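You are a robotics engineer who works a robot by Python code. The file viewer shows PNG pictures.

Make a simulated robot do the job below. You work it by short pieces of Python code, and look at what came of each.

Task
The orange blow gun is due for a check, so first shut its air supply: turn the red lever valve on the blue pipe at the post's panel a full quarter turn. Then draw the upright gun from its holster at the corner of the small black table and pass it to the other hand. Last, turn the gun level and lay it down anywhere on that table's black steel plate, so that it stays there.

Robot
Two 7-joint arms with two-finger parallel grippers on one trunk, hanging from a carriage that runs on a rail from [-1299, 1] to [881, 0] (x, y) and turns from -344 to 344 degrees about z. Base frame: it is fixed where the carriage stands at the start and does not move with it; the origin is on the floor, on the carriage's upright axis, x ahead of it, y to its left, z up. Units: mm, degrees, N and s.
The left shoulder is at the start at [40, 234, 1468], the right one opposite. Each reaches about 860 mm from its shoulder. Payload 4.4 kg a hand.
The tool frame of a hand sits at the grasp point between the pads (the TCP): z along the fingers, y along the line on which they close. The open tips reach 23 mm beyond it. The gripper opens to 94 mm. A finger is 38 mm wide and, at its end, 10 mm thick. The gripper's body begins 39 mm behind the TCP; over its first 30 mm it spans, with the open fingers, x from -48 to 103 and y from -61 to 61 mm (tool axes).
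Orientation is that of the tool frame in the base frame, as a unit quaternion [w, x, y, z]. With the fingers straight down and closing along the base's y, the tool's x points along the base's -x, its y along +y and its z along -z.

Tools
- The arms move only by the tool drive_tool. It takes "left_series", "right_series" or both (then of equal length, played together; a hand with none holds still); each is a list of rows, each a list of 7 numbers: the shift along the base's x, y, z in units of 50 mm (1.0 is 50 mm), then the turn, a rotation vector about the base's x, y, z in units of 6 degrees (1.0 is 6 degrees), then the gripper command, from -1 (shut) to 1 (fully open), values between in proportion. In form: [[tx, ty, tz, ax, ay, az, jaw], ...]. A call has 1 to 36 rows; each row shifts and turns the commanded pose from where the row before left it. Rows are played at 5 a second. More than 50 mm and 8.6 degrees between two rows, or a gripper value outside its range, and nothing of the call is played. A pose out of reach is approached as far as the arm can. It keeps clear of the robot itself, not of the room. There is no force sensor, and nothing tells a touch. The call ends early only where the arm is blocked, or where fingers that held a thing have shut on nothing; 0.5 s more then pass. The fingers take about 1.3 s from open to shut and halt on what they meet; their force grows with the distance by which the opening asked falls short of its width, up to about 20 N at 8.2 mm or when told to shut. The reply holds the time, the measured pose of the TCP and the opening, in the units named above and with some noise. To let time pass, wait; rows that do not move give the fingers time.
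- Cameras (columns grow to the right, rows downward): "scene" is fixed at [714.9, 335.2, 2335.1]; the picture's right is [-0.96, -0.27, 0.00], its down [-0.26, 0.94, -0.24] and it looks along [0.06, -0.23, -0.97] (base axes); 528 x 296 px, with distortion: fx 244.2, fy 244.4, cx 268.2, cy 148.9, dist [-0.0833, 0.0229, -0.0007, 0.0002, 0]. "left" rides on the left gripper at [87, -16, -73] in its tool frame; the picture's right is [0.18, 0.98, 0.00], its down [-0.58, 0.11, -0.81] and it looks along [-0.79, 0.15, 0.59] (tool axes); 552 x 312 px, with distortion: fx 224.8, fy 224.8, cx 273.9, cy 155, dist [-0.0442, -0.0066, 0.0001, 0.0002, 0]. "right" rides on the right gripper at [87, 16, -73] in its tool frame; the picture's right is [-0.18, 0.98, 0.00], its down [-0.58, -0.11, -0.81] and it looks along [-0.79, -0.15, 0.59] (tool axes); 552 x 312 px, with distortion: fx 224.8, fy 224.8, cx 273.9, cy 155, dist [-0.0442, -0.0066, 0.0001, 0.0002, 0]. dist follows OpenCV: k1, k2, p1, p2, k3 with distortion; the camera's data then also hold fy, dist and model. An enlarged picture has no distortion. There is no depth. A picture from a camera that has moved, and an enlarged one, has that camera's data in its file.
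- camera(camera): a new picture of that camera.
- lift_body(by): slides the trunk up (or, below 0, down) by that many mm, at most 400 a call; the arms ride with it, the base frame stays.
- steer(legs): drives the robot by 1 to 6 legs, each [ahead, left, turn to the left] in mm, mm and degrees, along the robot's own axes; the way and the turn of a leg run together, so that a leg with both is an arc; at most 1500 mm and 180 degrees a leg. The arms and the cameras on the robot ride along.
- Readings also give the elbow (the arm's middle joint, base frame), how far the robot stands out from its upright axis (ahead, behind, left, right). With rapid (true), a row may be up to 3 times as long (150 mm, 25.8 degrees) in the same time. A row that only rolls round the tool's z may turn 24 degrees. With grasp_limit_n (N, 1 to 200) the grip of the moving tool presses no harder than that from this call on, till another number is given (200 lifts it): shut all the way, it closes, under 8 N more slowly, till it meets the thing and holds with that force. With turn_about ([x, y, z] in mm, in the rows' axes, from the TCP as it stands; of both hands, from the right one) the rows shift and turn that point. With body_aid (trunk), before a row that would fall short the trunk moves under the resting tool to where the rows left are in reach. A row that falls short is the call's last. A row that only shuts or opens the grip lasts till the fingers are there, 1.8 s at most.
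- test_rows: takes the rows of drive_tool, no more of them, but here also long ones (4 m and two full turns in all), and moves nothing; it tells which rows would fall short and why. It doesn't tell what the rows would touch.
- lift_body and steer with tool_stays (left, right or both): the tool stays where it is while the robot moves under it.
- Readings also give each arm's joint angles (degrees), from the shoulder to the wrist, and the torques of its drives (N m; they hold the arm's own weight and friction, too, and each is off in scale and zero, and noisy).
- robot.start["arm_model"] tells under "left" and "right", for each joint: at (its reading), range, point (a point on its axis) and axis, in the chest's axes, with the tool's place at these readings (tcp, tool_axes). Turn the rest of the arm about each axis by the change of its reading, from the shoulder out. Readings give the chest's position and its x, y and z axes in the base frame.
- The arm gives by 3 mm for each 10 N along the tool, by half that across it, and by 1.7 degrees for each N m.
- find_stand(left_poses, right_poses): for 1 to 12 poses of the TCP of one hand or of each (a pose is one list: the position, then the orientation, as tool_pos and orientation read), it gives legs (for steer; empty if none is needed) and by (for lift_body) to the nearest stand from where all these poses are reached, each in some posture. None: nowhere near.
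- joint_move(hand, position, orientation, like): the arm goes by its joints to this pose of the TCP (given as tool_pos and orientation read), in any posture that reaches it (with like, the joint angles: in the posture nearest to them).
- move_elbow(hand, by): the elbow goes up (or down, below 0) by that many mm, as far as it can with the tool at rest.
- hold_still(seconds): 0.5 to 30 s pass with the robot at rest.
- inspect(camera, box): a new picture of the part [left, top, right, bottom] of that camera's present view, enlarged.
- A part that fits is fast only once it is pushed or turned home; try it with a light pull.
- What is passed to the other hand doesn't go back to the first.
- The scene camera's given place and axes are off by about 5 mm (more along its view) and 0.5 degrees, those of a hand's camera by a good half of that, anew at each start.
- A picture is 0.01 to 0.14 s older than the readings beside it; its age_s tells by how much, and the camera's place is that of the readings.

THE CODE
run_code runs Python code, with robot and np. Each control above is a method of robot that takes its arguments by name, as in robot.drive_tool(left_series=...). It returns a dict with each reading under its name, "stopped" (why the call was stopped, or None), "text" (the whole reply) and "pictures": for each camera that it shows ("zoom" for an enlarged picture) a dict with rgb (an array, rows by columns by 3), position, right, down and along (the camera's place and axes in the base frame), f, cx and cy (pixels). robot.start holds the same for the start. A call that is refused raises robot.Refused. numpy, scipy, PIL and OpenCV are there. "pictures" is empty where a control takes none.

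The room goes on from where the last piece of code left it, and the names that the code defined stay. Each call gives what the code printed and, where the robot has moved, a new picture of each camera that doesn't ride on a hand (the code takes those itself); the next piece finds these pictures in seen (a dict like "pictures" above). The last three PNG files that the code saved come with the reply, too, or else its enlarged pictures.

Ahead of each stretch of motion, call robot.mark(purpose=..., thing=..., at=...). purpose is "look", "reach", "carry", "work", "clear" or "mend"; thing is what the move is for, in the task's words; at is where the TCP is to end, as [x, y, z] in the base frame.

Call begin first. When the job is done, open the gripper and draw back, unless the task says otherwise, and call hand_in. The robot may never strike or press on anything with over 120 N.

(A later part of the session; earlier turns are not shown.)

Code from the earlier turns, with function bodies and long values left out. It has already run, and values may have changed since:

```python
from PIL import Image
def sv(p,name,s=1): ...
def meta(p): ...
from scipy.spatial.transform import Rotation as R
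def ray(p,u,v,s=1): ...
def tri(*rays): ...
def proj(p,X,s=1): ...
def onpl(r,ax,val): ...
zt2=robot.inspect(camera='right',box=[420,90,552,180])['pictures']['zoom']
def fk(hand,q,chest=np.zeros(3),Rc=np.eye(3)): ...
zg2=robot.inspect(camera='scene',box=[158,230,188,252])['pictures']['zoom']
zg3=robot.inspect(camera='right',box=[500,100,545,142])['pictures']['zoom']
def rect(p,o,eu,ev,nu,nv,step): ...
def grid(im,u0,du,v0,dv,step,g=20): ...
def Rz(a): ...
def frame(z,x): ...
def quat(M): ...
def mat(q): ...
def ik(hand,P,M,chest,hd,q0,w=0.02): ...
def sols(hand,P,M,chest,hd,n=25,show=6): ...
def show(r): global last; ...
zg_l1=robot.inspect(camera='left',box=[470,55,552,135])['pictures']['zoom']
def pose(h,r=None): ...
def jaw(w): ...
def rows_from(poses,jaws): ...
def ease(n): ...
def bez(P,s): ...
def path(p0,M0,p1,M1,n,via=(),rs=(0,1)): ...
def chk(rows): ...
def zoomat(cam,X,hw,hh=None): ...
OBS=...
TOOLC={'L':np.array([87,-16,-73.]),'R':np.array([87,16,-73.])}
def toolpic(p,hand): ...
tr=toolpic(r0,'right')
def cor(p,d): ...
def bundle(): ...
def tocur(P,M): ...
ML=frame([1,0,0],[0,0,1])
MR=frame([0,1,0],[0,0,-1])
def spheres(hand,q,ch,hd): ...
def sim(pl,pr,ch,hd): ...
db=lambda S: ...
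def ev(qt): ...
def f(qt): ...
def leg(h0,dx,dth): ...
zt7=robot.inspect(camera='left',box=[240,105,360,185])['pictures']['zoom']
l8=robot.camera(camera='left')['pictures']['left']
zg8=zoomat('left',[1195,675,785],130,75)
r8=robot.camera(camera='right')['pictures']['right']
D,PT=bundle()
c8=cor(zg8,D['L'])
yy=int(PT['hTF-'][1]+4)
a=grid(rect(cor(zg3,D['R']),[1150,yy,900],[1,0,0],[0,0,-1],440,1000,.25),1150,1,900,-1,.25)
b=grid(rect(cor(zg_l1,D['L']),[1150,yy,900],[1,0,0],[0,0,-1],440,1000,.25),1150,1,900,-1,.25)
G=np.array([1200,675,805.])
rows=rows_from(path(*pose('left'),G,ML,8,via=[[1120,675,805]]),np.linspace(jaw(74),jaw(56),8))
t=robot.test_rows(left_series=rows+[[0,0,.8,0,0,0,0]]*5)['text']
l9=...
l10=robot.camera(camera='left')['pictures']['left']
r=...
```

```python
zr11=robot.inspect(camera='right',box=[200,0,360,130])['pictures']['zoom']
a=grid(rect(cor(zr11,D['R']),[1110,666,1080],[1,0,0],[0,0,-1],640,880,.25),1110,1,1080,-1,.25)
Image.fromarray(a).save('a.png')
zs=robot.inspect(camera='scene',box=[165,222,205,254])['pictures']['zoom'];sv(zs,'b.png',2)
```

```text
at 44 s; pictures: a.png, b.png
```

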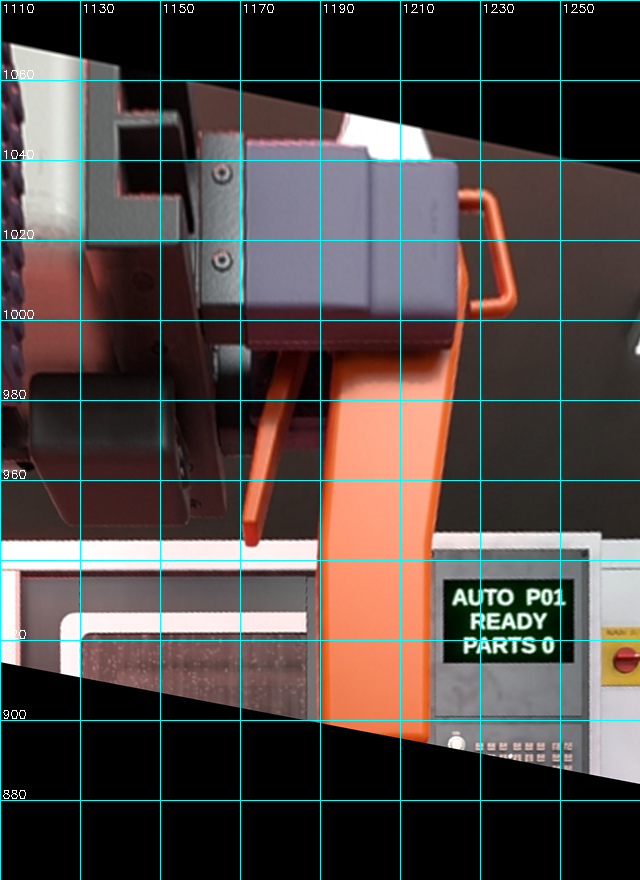

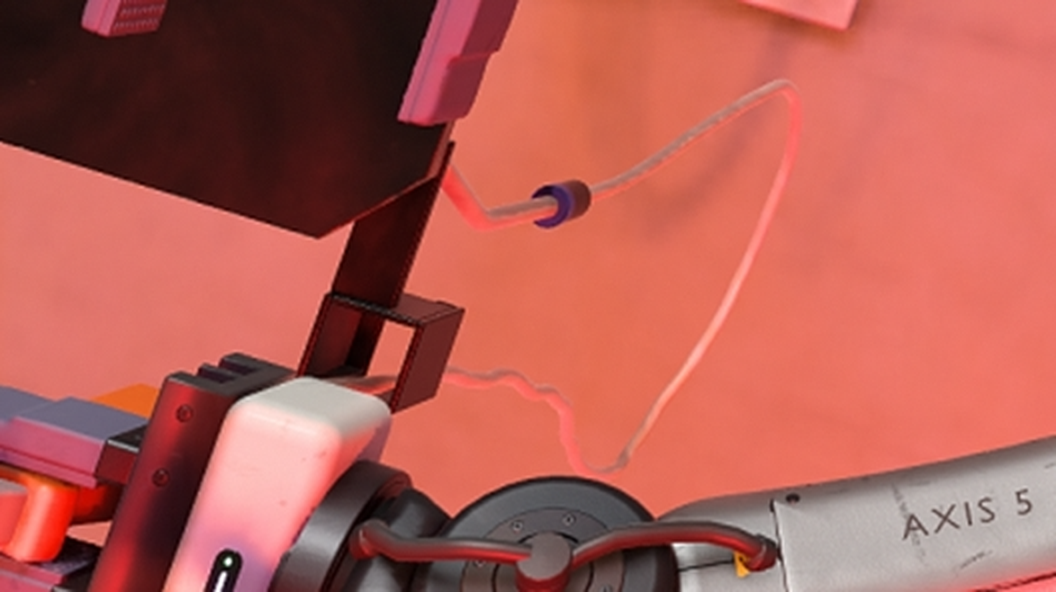

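```python
def avgpos(h,n=8):
    M=pose(h)[1];return np.mean([robot.camera(camera=h)['pictures'][h]['position'] for _ in range(n)],axis=0)-M@TOOLC['L' if h=='left' else 'R']
pL=avgpos('left');pR=avgpos('right');print(pL,pR)
H=np.array([1203,pL[1]-14,919.])
robot.mark(purpose='reach',thing='orange blow gun',at=list(map(float,H)))
rows=rows_from(path(pR,pose('right')[1],H,MR,8,via=[[1203,590,919]]),np.linspace(jaw(90),jaw(58),8));chk(rows)
t=robot.test_rows(right_series=rows)['text'];print(t)
if 'every row' in t:
    r=robot.drive_tool(right_series=rows);show(r)
    r12=robot.camera(camera='right')['pictures']['right'];sv(r12,'a.png',2)
    zs12=robot.inspect(camera='scene',box=[138,218,198,262])['pictures']['zoom'];sv(zs12,'b.png',2)
    print(avgpos('left'),avgpos('right'))
```

```text
[1198.39960384  676.88008419 1009.91951966] [1200.42287958  539.88673728  920.1       ]
rows 8 max mm 22.4 max deg 0.1
every row is in reach
stopped: None
t: 45.8
left_tool_pos: [1200.2, 676.9, 1009.9]
left_orientation: [0.001, 0.708, 0.001, 0.706]
left_width: 22.1
left_joint angles: [52.7, 36.5, -33.7, 80.2, -76.9, 32.2, -45.3]
left_joint torques: [23.63, 4.14, 7.67, 4.96, 0.47, -0.86, -0.24]
left_elbow: [765.8, 527.9, 906.5]
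right_tool_pos: [1202.6, 662.1, 920.3]
right_orientation: [0.499, -0.5, 0.498, 0.502]
right_width: 58.0
right_joint angles: [58.8, -15.2, -51.1, 46.3, 17.6, -7.0, 18.1]
right_joint torques: [20.12, -4.53, 5.8, 9.57, -0.2, 0.48, 0.04]
right_elbow: [1199.8, 175.6, 907.1]
right joints allow a turn about the tool's z of: [80.0, -340.0]
trunk travel left (down, up): [-210.0, 560.0]
robot x, y, heading: [869.9, 0.2, 45.5]
stands out: [749.0, 94.0, 525.0, 305.0]
chest position: [870.8, -0.2, 1073.9]
chest axes: [[0.7002, 0.714, -0.0002], [-0.714, 0.7002, 0.0], [0.0001, 0.0001, 1.0]]
[1197.65366259  676.85366259 1009.53945216] [1202.22241792  661.21791055  920.30296714]
at 46 s; pictures: scene, a.png, b.png
```

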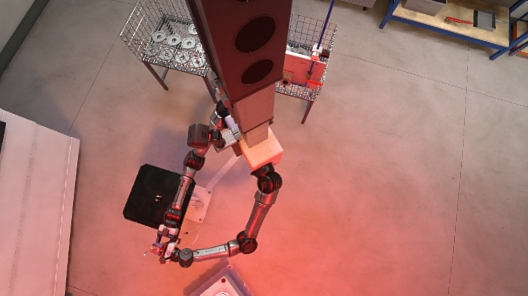

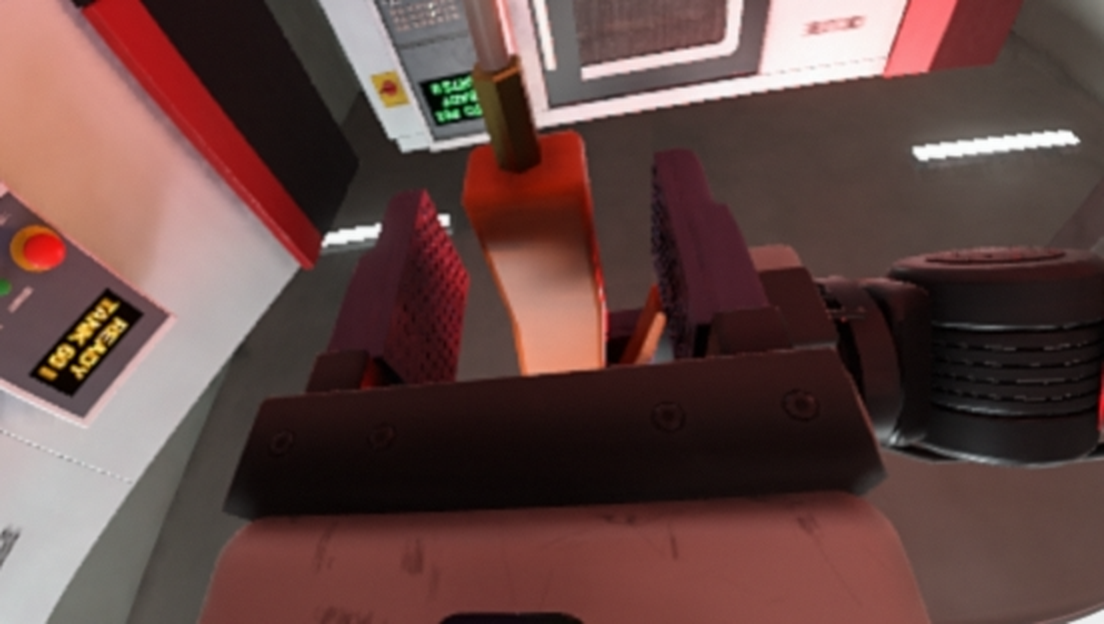

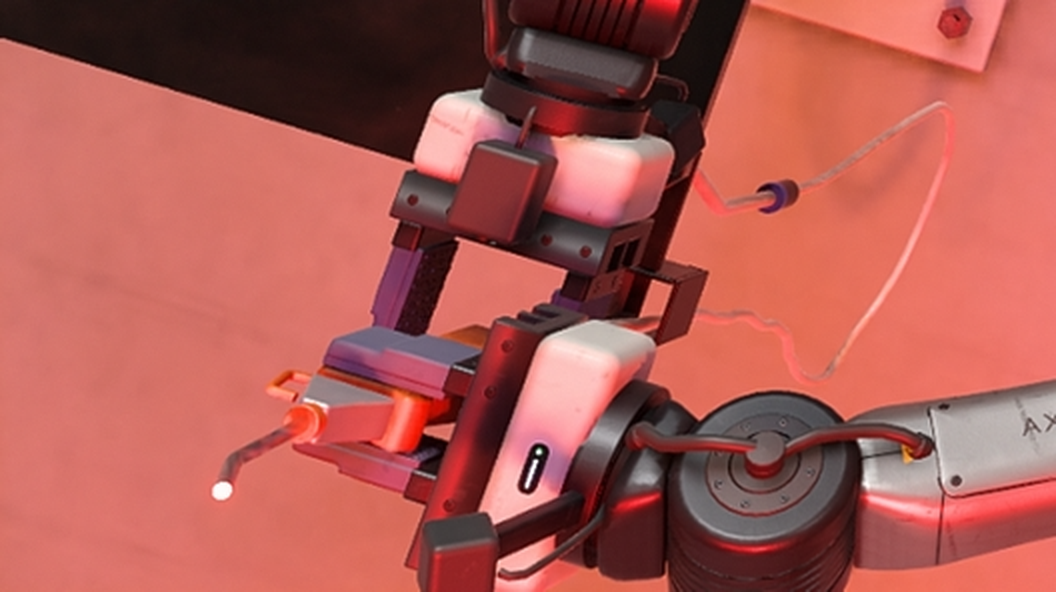

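```python
trc=cor(tr,D['R'])
print('far',[onpl(ray(trc,*uv,2),2,26) for uv in[(469,149),(583,131)]])
print('near',[onpl(ray(trc,*uv,2),2,4.5) for uv in[(464,208),(589,190)]])
print('finger tips',[onpl(ray(trc,*uv,2),2,23) for uv in[(427,191),(468,274),(655,154),(651,248)]])
print('trigger tip',onpl(ray(trc,661,314,2),2,9),onpl(ray(trc,654,286,2),2,21))
```

```text
far [array([ 25. , -15.6,  26. ]), array([24.7, 13.1, 26. ])]
near [array([ 24.1, -14.7,   4.5]), array([24. , 13.2,  4.5])]
finger tips [array([ 16.7, -29.6,  23. ]), array([-17.4, -29.5,  23. ]), array([17.2, 29.9, 23. ]), array([-16.1,  29. ,  23. ])]
trigger tip [-31.5  30.1   9. ] [-32.2  29.7  21. ]
at 46 s; pictures: none, as the robot has not moved
```

```python
r=robot.drive_tool(right_series=[[0,0,0,0,0,0,-1]]);show(r)
r13=robot.camera(camera='right')['pictures']['right'];sv(r13,'a.png',2)
MD=frame([0,0,-1],[-1,0,0]);LAY=np.array([1285,358,748+26.5])
ch=np.array(last['chest position']);hd=np.degrees(np.arctan2(last['chest axes'][0][1],last['chest axes'][0][0]))
pR=avgpos('right');pL=avgpos('left')
pr=path(pR,pose('right')[1],LAY+[0,0,35],MD,18,via=[[1230,520,925],[1285,358,900]],rs=(0,0.94))
pr=[pr[0]]*3+pr
pl=path(pL,ML,pL+[-150,0,0],ML,6);pl+=[pl[-1]]*(len(pr)-len(pl))
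rowsR=rows_from(pr,-1);rowsL=rows_from(pl,np.r_[[jaw(60)]*3,[1]*18]);chk(rowsR);chk(rowsL)
print('nozzle',[np.round(p+M@[-251,20,15]).tolist() for p,M in pr[3::3]])
print('left x',[round(p[0]) for p,M in pl[:7]])
sim(pl,pr,ch,hd)
print(robot.test_rows(left_series=rowsL+[rowsL[-1]],right_series=rowsR+[[0,0,-.8,0,0,0,-1]])['text'])
```

```text
stopped: None
t: 46.7
left_tool_pos: [1200.0, 676.8, 1009.9]
left_orientation: [0.001, 0.709, 0.001, 0.706]
left_width: 22.1
left_joint angles: [52.7, 36.6, -33.8, 80.3, -76.9, 32.2, -45.1]
left_joint torques: [23.84, 4.38, 7.85, 5.13, 0.43, -1.02, -0.24]
left_elbow: [765.8, 527.9, 906.5]
right_tool_pos: [1202.2, 661.6, 920.4]
right_orientation: [0.499, -0.5, 0.499, 0.502]
right_width: 27.7
right_joint angles: [58.7, -15.2, -51.1, 46.3, 17.6, -7.0, 18.1]
right_joint torques: [20.56, -5.58, 5.47, 10.19, -0.13, 0.52, 0.07]
right_elbow: [1196.5, 170.7, 905.2]
right joints allow a turn about the tool's z of: [80.0, -340.0]
trunk travel left (down, up): [-210.0, 560.0]
robot x, y, heading: [869.9, 0.2, 45.5]
stands out: [745.0, 94.0, 525.0, 305.0]
chest position: [870.9, -0.2, 1073.9]
chest axes: [[0.7002, 0.714, -0.0001], [-0.714, 0.7002, 0.0], [0.0001, 0.0001, 1.0]]
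rows 21 max mm 27.5 max deg 8.0
rows 21 max mm 37.5 max deg 0.0
nozzle [[1184.0, 675.0, 1170.0], [1240.0, 661.0, 1165.0], [1334.0, 623.0, 1126.0], [1423.0, 563.0, 1054.0], [1493.0, 488.0, 958.0], [1531.0, 406.0, 849.0], [1536.0, 378.0, 794.0]]
left x [1198, 1185, 1160, 1123, 1085, 1060, 1048]
0 arm-arm 34 L 231 R 47 0 0 [ 58. -15. -51.  47.  17.  -7.  18.]
2 arm-arm 39 L 240 R 47 0 0 [ 58. -15. -51.  47.  17.  -7.  18.]
4 arm-arm 67 L 260 R 49 0 0 [ 56. -14. -48.  52.  15. -12.  18.]
6 arm-arm 102 L 276 R 63 0 0 [ 47. -13. -39.  70.   5. -34.  25.]
8 arm-arm 125 L 276 R 79 0 0 [ 42. -13. -35.  83.  -0. -56.  31.]
10 arm-arm 160 L 276 R 86 0 0 [ 39. -13. -31.  92.  -3. -75.  37.]
12 arm-arm 196 L 276 R 93 0 0 [ 37. -14. -27.  97.  -5. -92.  41.]
14 arm-arm 229 L 276 R 95 0 0 [  37.  -15.  -23.   99.   -7. -106.   46.]
16 arm-arm 259 L 276 R 79 0 1 [  35.  -23.  -11.   97.  -18. -115.   41.]
18 arm-arm 276 L 276 R 35 0 38 [  34.  -23.   -7.   90.  -19. -115.   48.]
20 arm-arm 283 L 276 R 6 0 47 [  35.  -23.   -4.   84.  -19. -115.   52.]
21 arm-arm 285 L 276 R 3 0 43 [  34.  -23.   -4.   84.  -20. -115.   52.]
every row is in reach
at 47 s; pictures: scene, a.png
```

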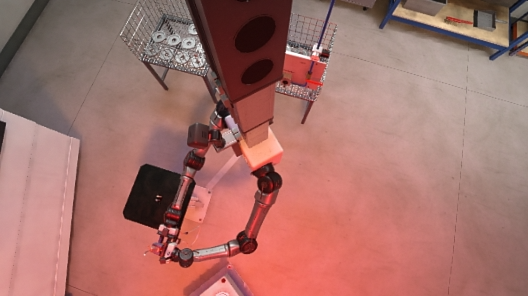

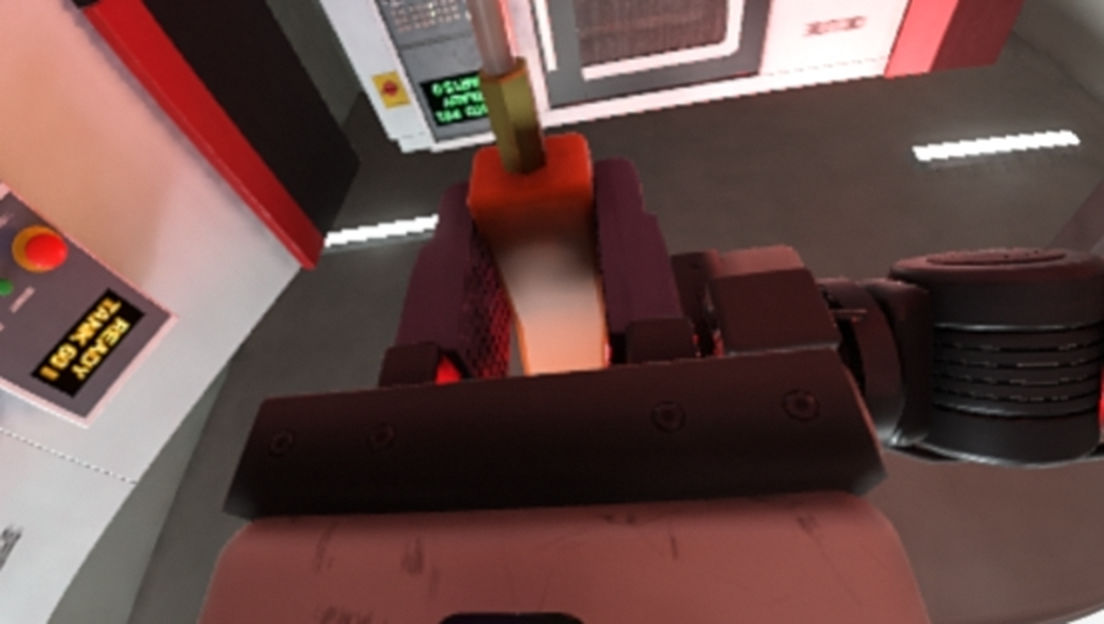

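```python
robot.mark(purpose='clear',thing='orange blow gun',at=[1048,677,1010])
r=robot.drive_tool(left_series=[[0,0,0,0,0,0,jaw(60)]]+rowsL[:6]);print(r['stopped'],r['left_tool_pos'],r['left_width'],r['right_width'],r['right_joint torques'])
r14=robot.camera(camera='right')['pictures']['right']
if r['stopped'] is None and r['right_width']>25:
    robot.mark(purpose='carry',thing='orange blow gun',at=list(map(float,LAY)))
    r=robot.drive_tool(right_series=rowsR[3:])
show(r)
r15=robot.camera(camera='right')['pictures']['right']
Image.fromarray(np.vstack([r14['rgb'],r15['rgb']])).resize((1104,1248),Image.LANCZOS).save('a.png')
l15=robot.camera(camera='left')['pictures']['left'];sv(l15,'b.png',2)
zs15=robot.inspect(camera='scene',box=[115,155,230,255])['pictures']['zoom'];sv(zs15,'c.png',2)
```

```text
None [1049.1, 676.8, 1009.3] 94.0 27.8 [21.44, -5.45, 6.49, 10.6, -0.23, 0.73, 0.09]
stopped: None
t: 53.7
left_tool_pos: [1050.7, 676.1, 1009.6]
left_orientation: [0.0, 0.708, 0.002, 0.706]
left_width: 94.0
left_joint angles: [34.9, 54.3, -19.8, 97.1, -64.6, 34.1, -48.0]
left_joint torques: [16.75, 11.0, 7.82, 3.68, 0.35, -0.69, -0.21]
left_elbow: [624.0, 511.1, 903.8]
right_tool_pos: [1283.9, 359.8, 811.6]
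right_orientation: [-0.002, 0.0, 1.0, 0.0]
right_width: 27.8
right_joint angles: [54.3, 11.8, -52.8, 87.2, 50.9, -111.4, 101.4]
right_joint torques: [19.53, -1.05, 9.57, 7.95, -0.24, -0.27, 0.03]
right_elbow: [1324.2, 49.7, 871.0]
right joints allow a turn about the tool's z of: [70.0, -280.0]
trunk travel left (down, up): [-210.0, 560.0]
robot x, y, heading: [869.9, 0.2, 45.5]
stands out: [666.0, 94.0, 612.0, 365.0]
chest position: [870.5, 0.4, 1072.7]
chest axes: [[0.7002, 0.7139, 0.0001], [-0.7139, 0.7002, -0.0002], [-0.0002, 0.0001, 1.0]]
at 54 s; pictures: scene, a.png, b.png, c.png
```

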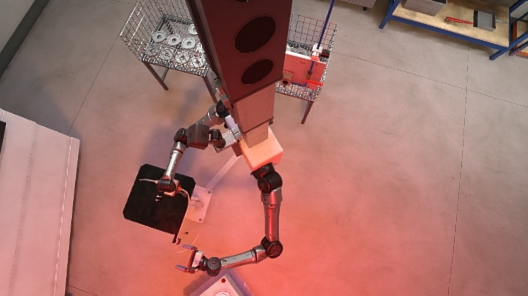

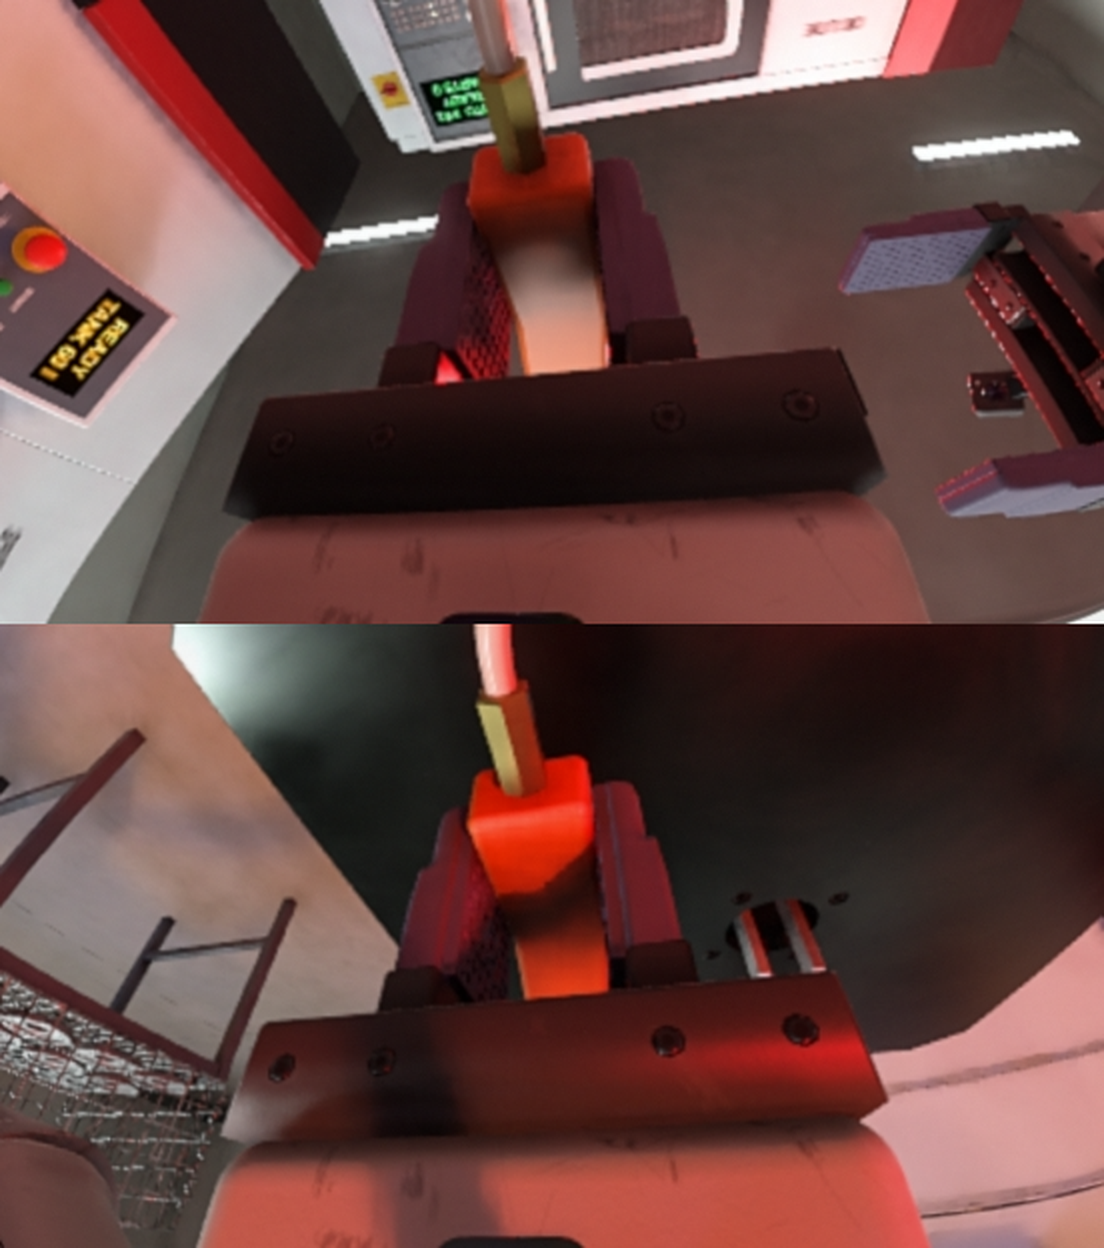

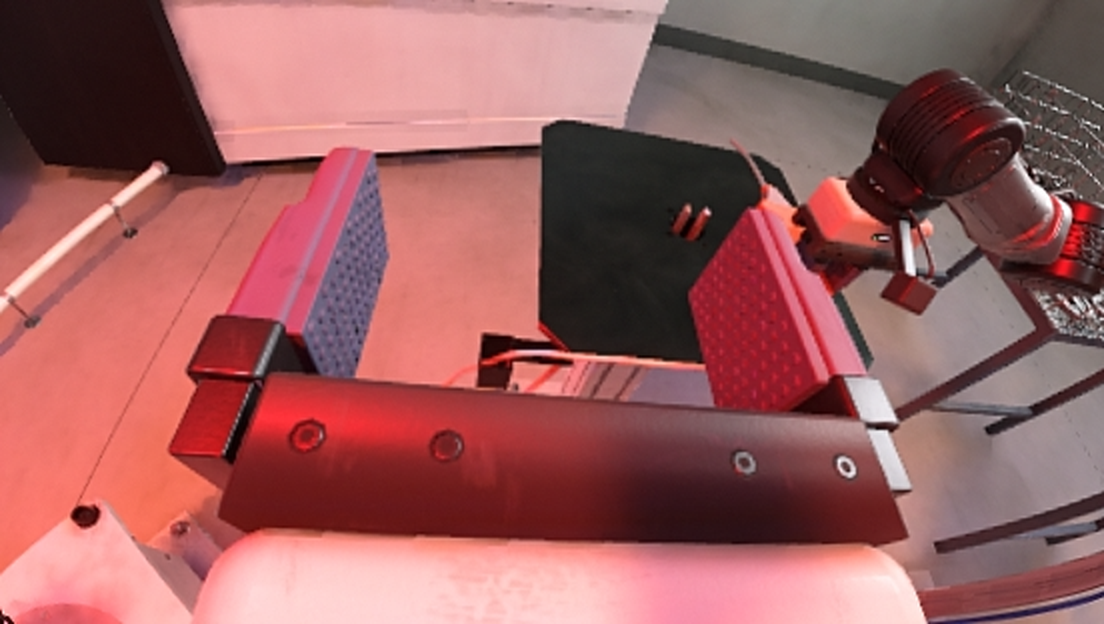

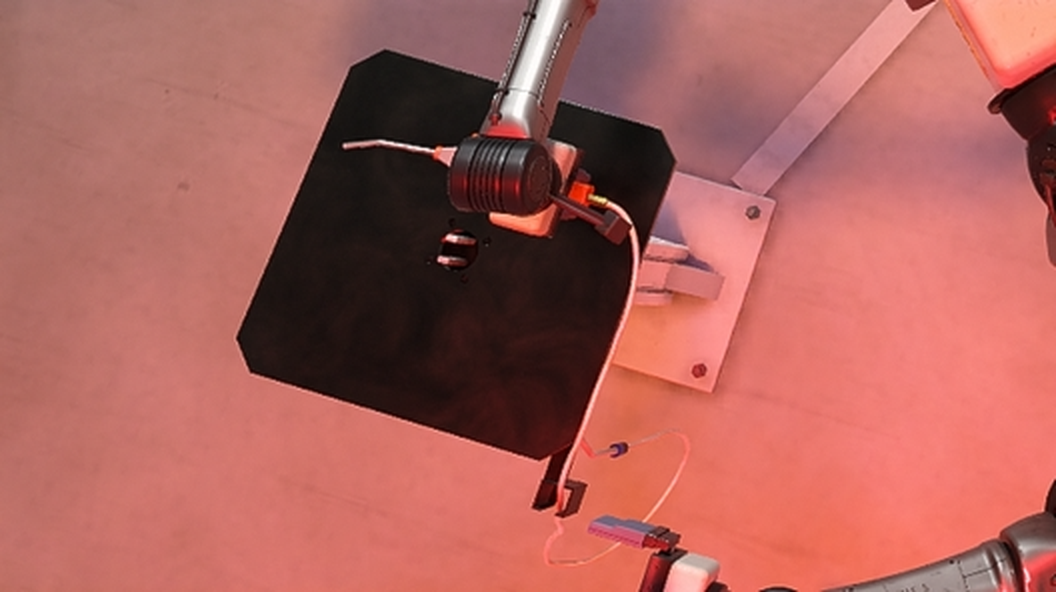

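```python
OBS['sc2'].append(('R',r15,838,274,2))
OBS['sc3']=[('R',r15,743,274,2),('L',zt7,728,540,2),('L',l9,891,193,2)]
OBS['tc3'].append(('R',r15,173,26,2));OBS['tc4']+=[('R',r15,967,407,2),('L',l15,542,127,2)]
OBS['tc1'].append(('L',l15,540,321,2))
OBS['ntip2']=[('L',l15,732,139,2),('S',zs15,343,147,2)]
D,PT=bundle()
for k in('ntip2','tc0','tc1','tc3','tc4','sc1','sc2','sc3','pin'):print(k,PT[k])
pR=avgpos('right');print(pR)
rows=rows_from(path(pR,pose('right')[1],[1303,362,774],MD,6,via=[[1303,362,795]]),-1)
print(robot.test_rows(right_series=rows)['text'])
```

```text
{'L': [-2.9, -2.39, 3.52, 0.43, -0.05, 0.16], 'R': [-0.57, 0.36, 0.41, 0.04, 0.45, -0.01], 'S': [0.89, 0.06, 6.62, 0.33, 0.58, -0.65]} [ 26.3 -48.3  38.8  21.2] rms 0.8827500065909762
ntip2 [1534.6  381.5  798.5]
tc0 [1192.4  608.7  748.8]
tc1 [1223.6  638.5  747.5]
tc3 [1224.4  264.7  748.9]
tc4 [1559.4  638.1  748.8]
sc1 [1418.6  473.   747.5]
sc2 [1373.9  481.   747.2]
sc3 [1364.4  436.   748.6]
pin [1391.1  467.1  777.5]
[1283.50730517  360.          809.65258539]
every row is in reach
at 54 s; pictures: scene
```

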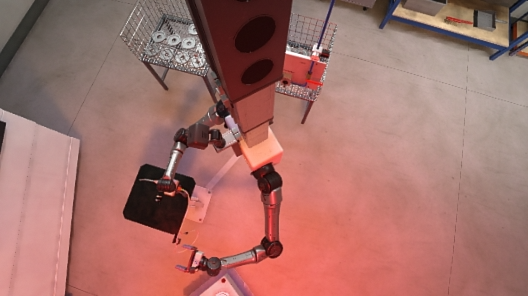

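```python
robot.mark(purpose='carry',thing='orange blow gun',at=[1303,362,774])
ps=path(pR,pose('right')[1],[1303,362,777],MD,5,via=[[1303,362,795]])+[(np.array([1303,362,775.3]),MD),(np.array([1303,362,774.]),MD)]
r=robot.drive_tool(right_series=rows_from(ps,-1));show(r);print(avgpos('right'))
r16=robot.camera(camera='right')['pictures']['right'];sv(r16,'a.png',2)
z16=robot.inspect(camera='right',box=[190,20,360,130])['pictures']['zoom'];sv(z16,'b.png',2)
zl16=robot.inspect(camera='left',box=[330,60,440,160])['pictures']['zoom'];sv(zl16,'c.png',2)
```

```text
stopped: None
t: 55.4
left_tool_pos: [1050.4, 676.3, 1009.7]
left_orientation: [0.0, 0.708, 0.002, 0.706]
left_width: 94.0
left_joint angles: [34.9, 54.3, -19.8, 97.1, -64.6, 34.1, -48.1]
left_joint torques: [15.94, 9.97, 7.91, 3.58, 0.4, -0.66, -0.24]
left_elbow: [628.1, 511.2, 904.3]
right_tool_pos: [1303.5, 364.1, 775.8]
right_orientation: [0.0, 0.0, 1.0, 0.0]
right_width: 27.8
right_joint angles: [56.9, 14.9, -60.6, 82.4, 54.9, -102.5, 100.7]
right_joint torques: [18.93, -0.74, 9.13, 5.95, -0.07, -0.3, 0.13]
right_elbow: [1336.8, 42.1, 884.9]
right joints allow a turn about the tool's z of: [80.0, -280.0]
trunk travel left (down, up): [-210.0, 560.0]
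robot x, y, heading: [869.9, 0.2, 45.5]
stands out: [666.0, 94.0, 612.0, 385.0]
chest position: [870.3, 0.5, 1073.1]
chest axes: [[0.7002, 0.714, 0.0001], [-0.714, 0.7002, 0.0], [0.0, -0.0001, 1.0]]
[1303.3  364.5  774.4]
at 55 s; pictures: scene, a.png, b.png, c.png
```

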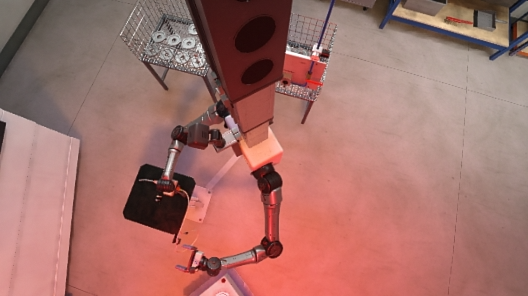

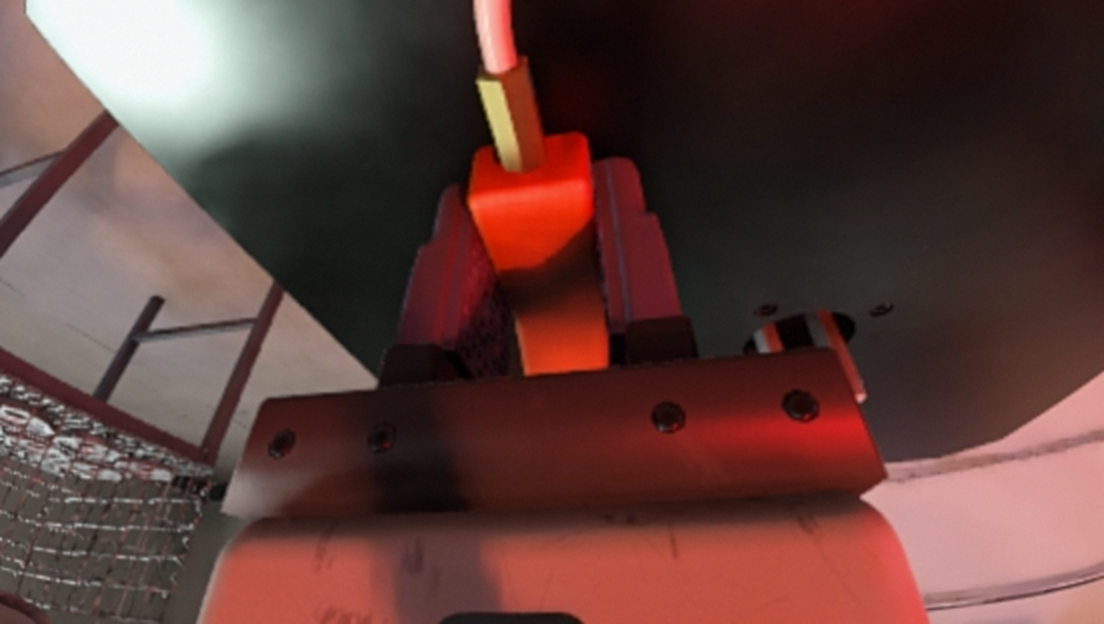

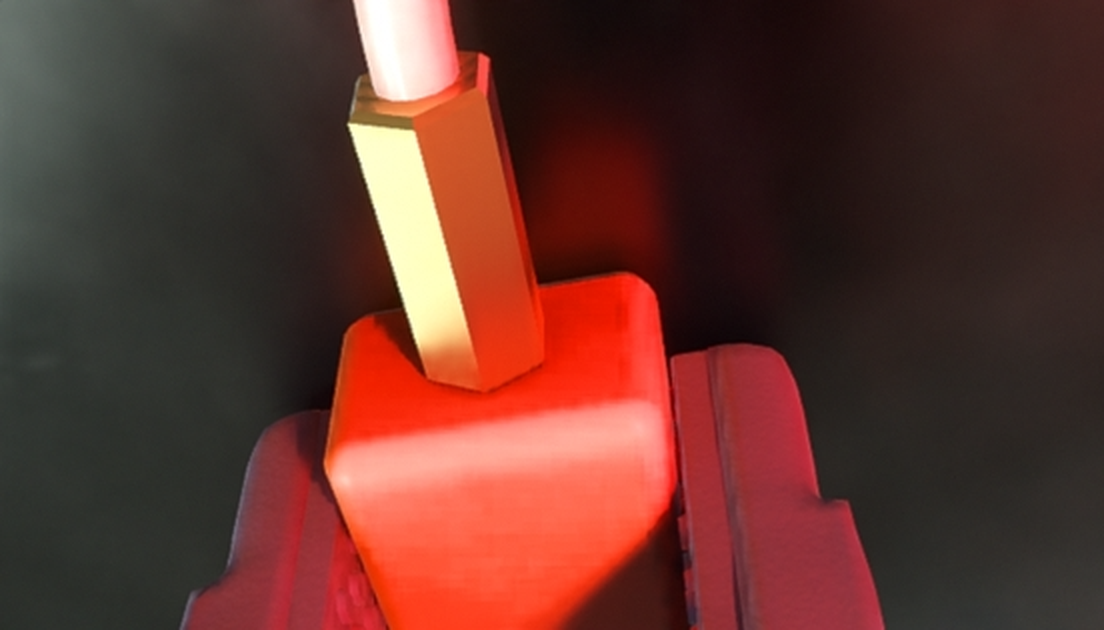

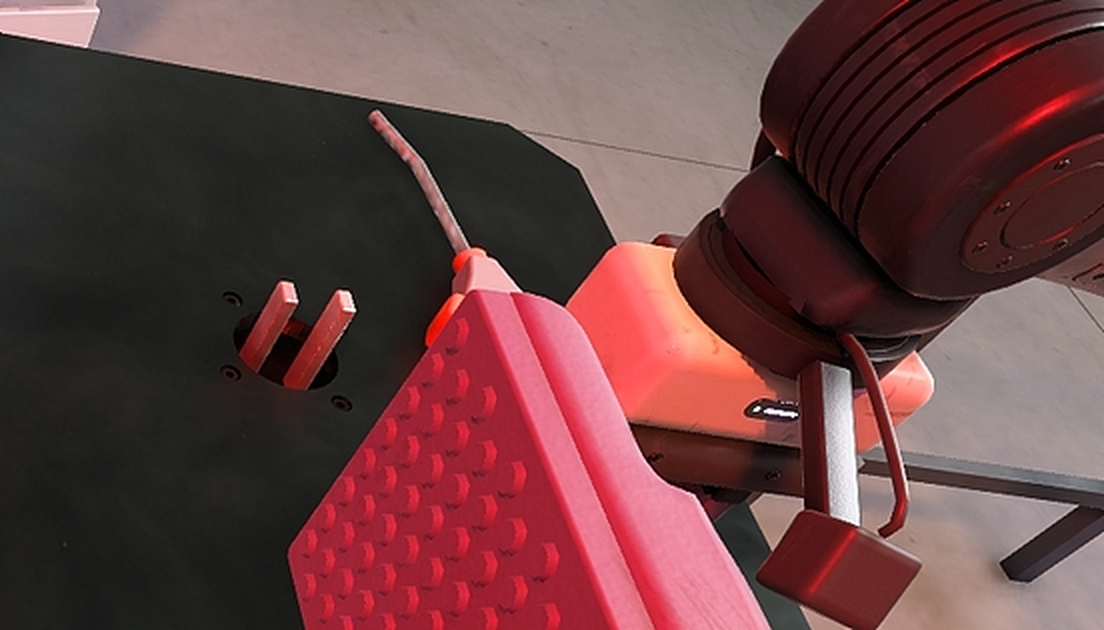

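```python
c16=cor(r16,D['R']);c16['position']=c16['position']-np.array(r16['position'])+avgpos('right',16)+MD@TOOLC['R']
cl=cor(zl16,D['L'])
A=tri(ray(c16,881,310,2),ray(cl,231,373,2));B=tri(ray(c16,766,311,2),ray(cl,342,403,2));print(A,B)
gap=avgpos('right',16)[2]-26.3-(A[0][2]+B[0][2])/2;print('gap',gap)
if gap<1.8:
    robot.mark(purpose='clear',thing='orange blow gun',at=[1290,360,900])
    r=robot.drive_tool(right_series=[[0,0,0,0,0,0,jaw(52)]]);show(r)
    r17=robot.camera(camera='right')['pictures']['right'];sv(r17,'a.png',2)
    zs17=robot.inspect(camera='scene',box=[115,155,230,255])['pictures']['zoom'];sv(zs17,'c.png',2)
```

```text
(array([1372.1,  480.7,  750.1]), [0.8, 0.8]) (array([1363.3,  435.8,  750.7]), [0.8, 0.8])
gap -2.3000000000002956
stopped: None
t: 56.2
left_tool_pos: [1050.5, 676.2, 1009.6]
left_orientation: [0.0, 0.709, 0.003, 0.705]
left_width: 94.0
left_joint angles: [34.9, 54.3, -19.8, 97.1, -64.6, 34.1, -48.1]
left_joint torques: [16.89, 10.67, 7.84, 3.6, 0.4, -0.66, -0.22]
left_elbow: [627.3, 511.1, 904.5]
right_tool_pos: [1302.4, 362.7, 774.1]
right_orientation: [0.0, 0.0, 1.0, 0.0]
right_width: 51.8
right_joint angles: [56.9, 14.9, -60.7, 82.3, 54.8, -102.4, 100.6]
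right_joint torques: [19.5, 0.12, 9.26, 6.87, -0.17, -0.23, 0.16]
right_elbow: [1336.9, 41.4, 882.6]
right joints allow a turn about the tool's z of: [80.0, -280.0]
trunk travel left (down, up): [-210.0, 560.0]
robot x, y, heading: [869.9, 0.2, 45.5]
stands out: [666.0, 94.0, 612.0, 385.0]
chest position: [870.3, 0.5, 1073.0]
chest axes: [[0.7002, 0.714, 0.0], [-0.714, 0.7002, 0.0], [0.0, 0.0, 1.0]]
at 56 s; pictures: scene, a.png, c.png
```

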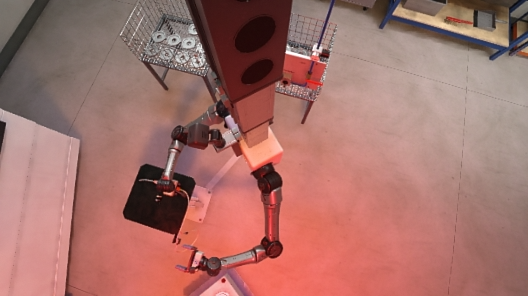

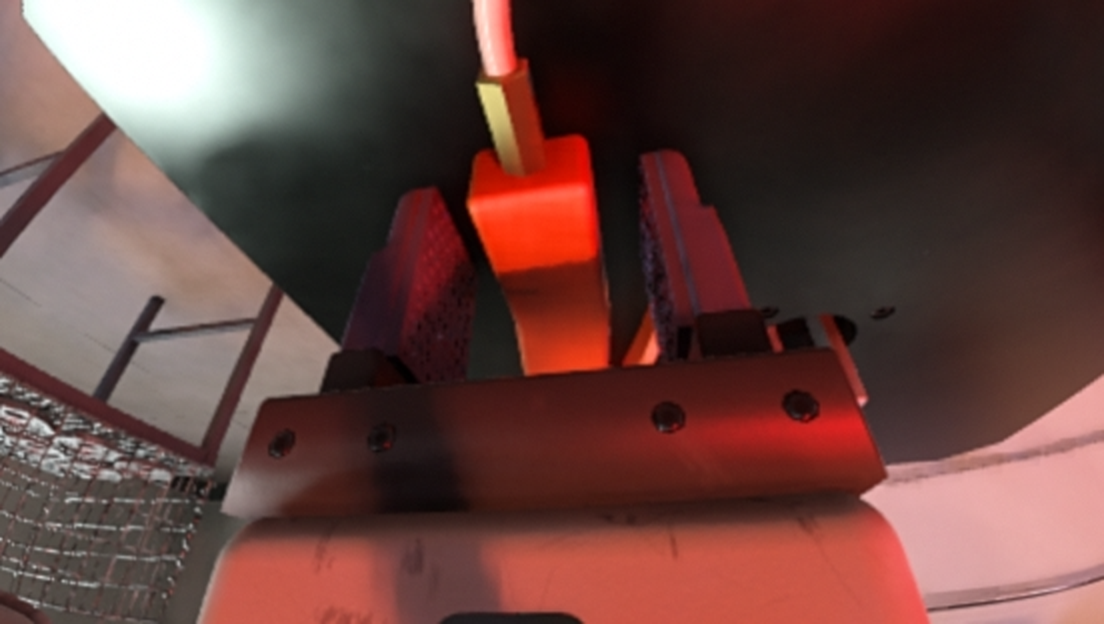

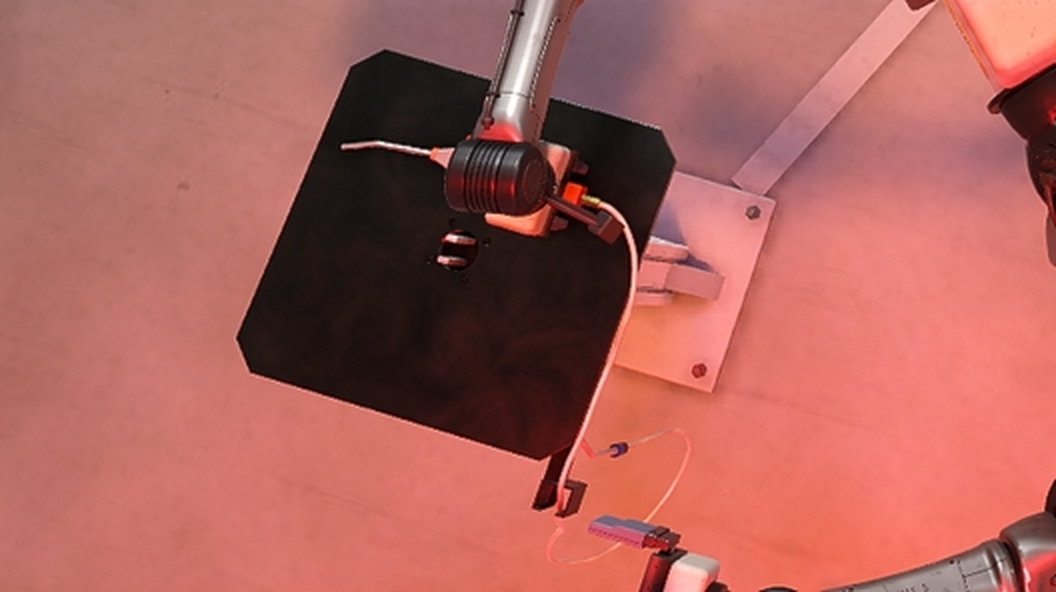

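```python
P,M=pose('right')
M2=R.from_euler('x',18,degrees=True).as_matrix()@M
rows=rows_from(path(P,M,[1290,360,910],M2,8,via=[P+[0,0,80]],rs=(0.25,1)),np.r_[[jaw(52)]*2,np.linspace(jaw(60),1,4),1,1]);chk(rows)
t=robot.test_rows(right_series=rows)['text'];print(t)
if 'every row' in t:
    robot.mark(purpose='clear',thing='orange blow gun',at=[1290,360,910])
    r=robot.drive_tool(right_series=rows);show(r)
    e1=robot.inspect(camera='scene',box=[130,162,200,205])['pictures']['zoom']
    f1=robot.camera(camera='right')['pictures']['right']
    robot.hold_still(seconds=2)
    e2=robot.inspect(camera='scene',box=[130,162,200,205])['pictures']['zoom']
    f2=robot.camera(camera='right')['pictures']['right']
    Image.fromarray(np.hstack([e1['rgb'],e2['rgb']])).save('a.png')
    Image.fromarray(np.hstack([f1['rgb'],f2['rgb']])).save('b.png')
    e3=robot.inspect(camera='scene',box=[285,50,335,100])['pictures']['zoom'];sv(e3,'c.png',2)
```

```text
rows 8 max mm 24.7 max deg 4.0
every row is in reach
stopped: None
t: 58.2
left_tool_pos: [1050.5, 676.2, 1009.7]
left_orientation: [0.001, 0.709, 0.002, 0.705]
left_width: 94.0
left_joint angles: [34.9, 54.3, -19.8, 97.1, -64.6, 34.1, -48.1]
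left_joint torques: [16.59, 10.55, 7.9, 3.53, 0.37, -0.71, -0.21]
left_elbow: [629.5, 510.5, 904.9]
right_tool_pos: [1290.9, 359.7, 910.8]
right_orientation: [0.002, 0.002, 0.988, 0.154]
right_width: 94.1
right_joint angles: [64.2, 20.8, -56.0, 99.6, 61.1, -99.6, 109.9]
right_joint torques: [19.25, 0.34, 10.31, 4.13, -0.18, -0.2, 0.2]
right_elbow: [1375.0, 26.7, 933.9]
right joints allow a turn about the tool's z of: [70.0, -290.0]
trunk travel left (down, up): [-210.0, 560.0]
robot x, y, heading: [869.9, 0.2, 45.5]
stands out: [666.0, 94.0, 612.0, 420.0]
chest position: [869.7, 0.1, 1072.5]
chest axes: [[0.7002, 0.714, 0.0], [-0.714, 0.7002, -0.0001], [-0.0001, 0.0, 1.0]]
at 60 s; pictures: scene, a.png, b.png, c.png
```

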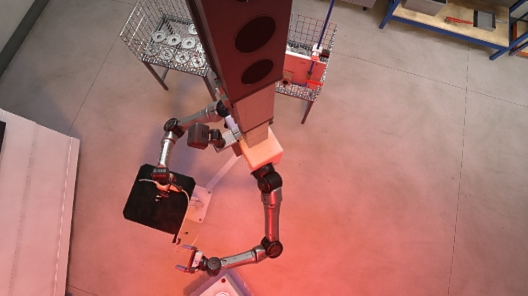

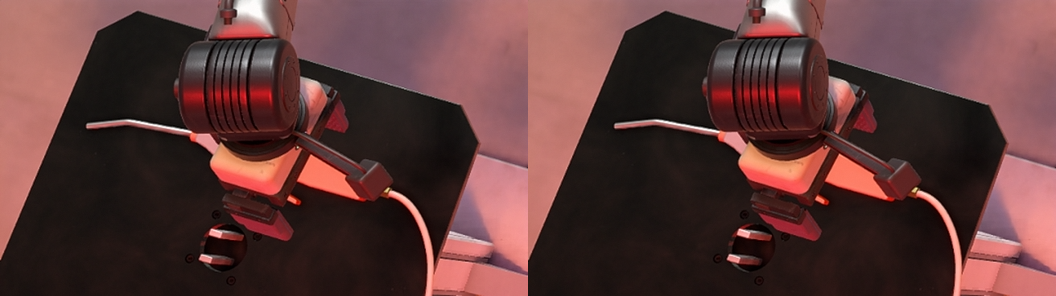

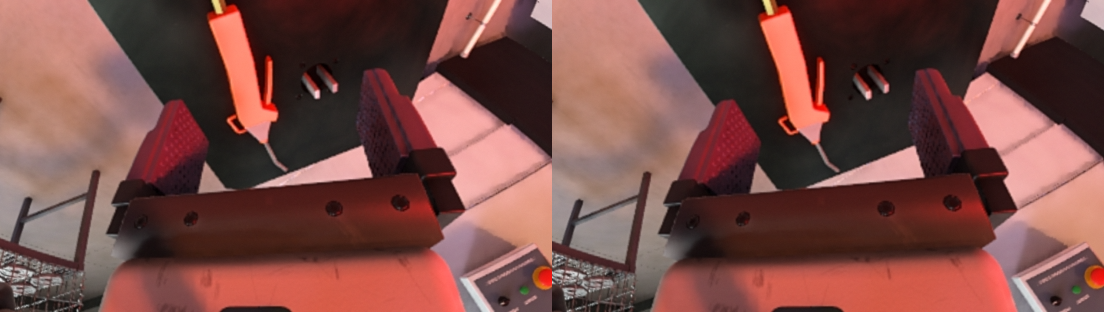

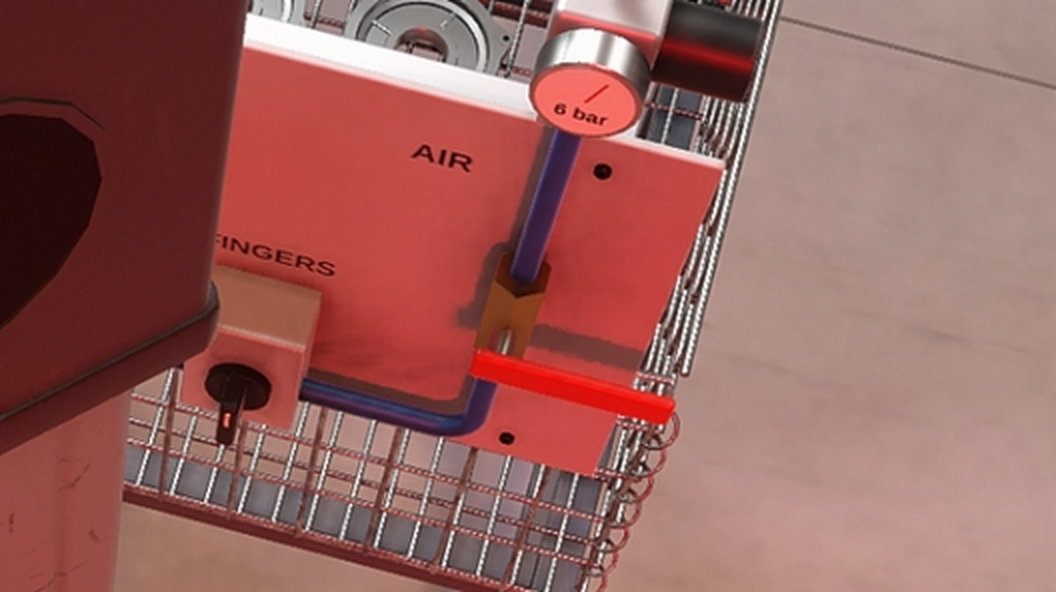

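Request:
hand_in()

```text
Handed in.
```

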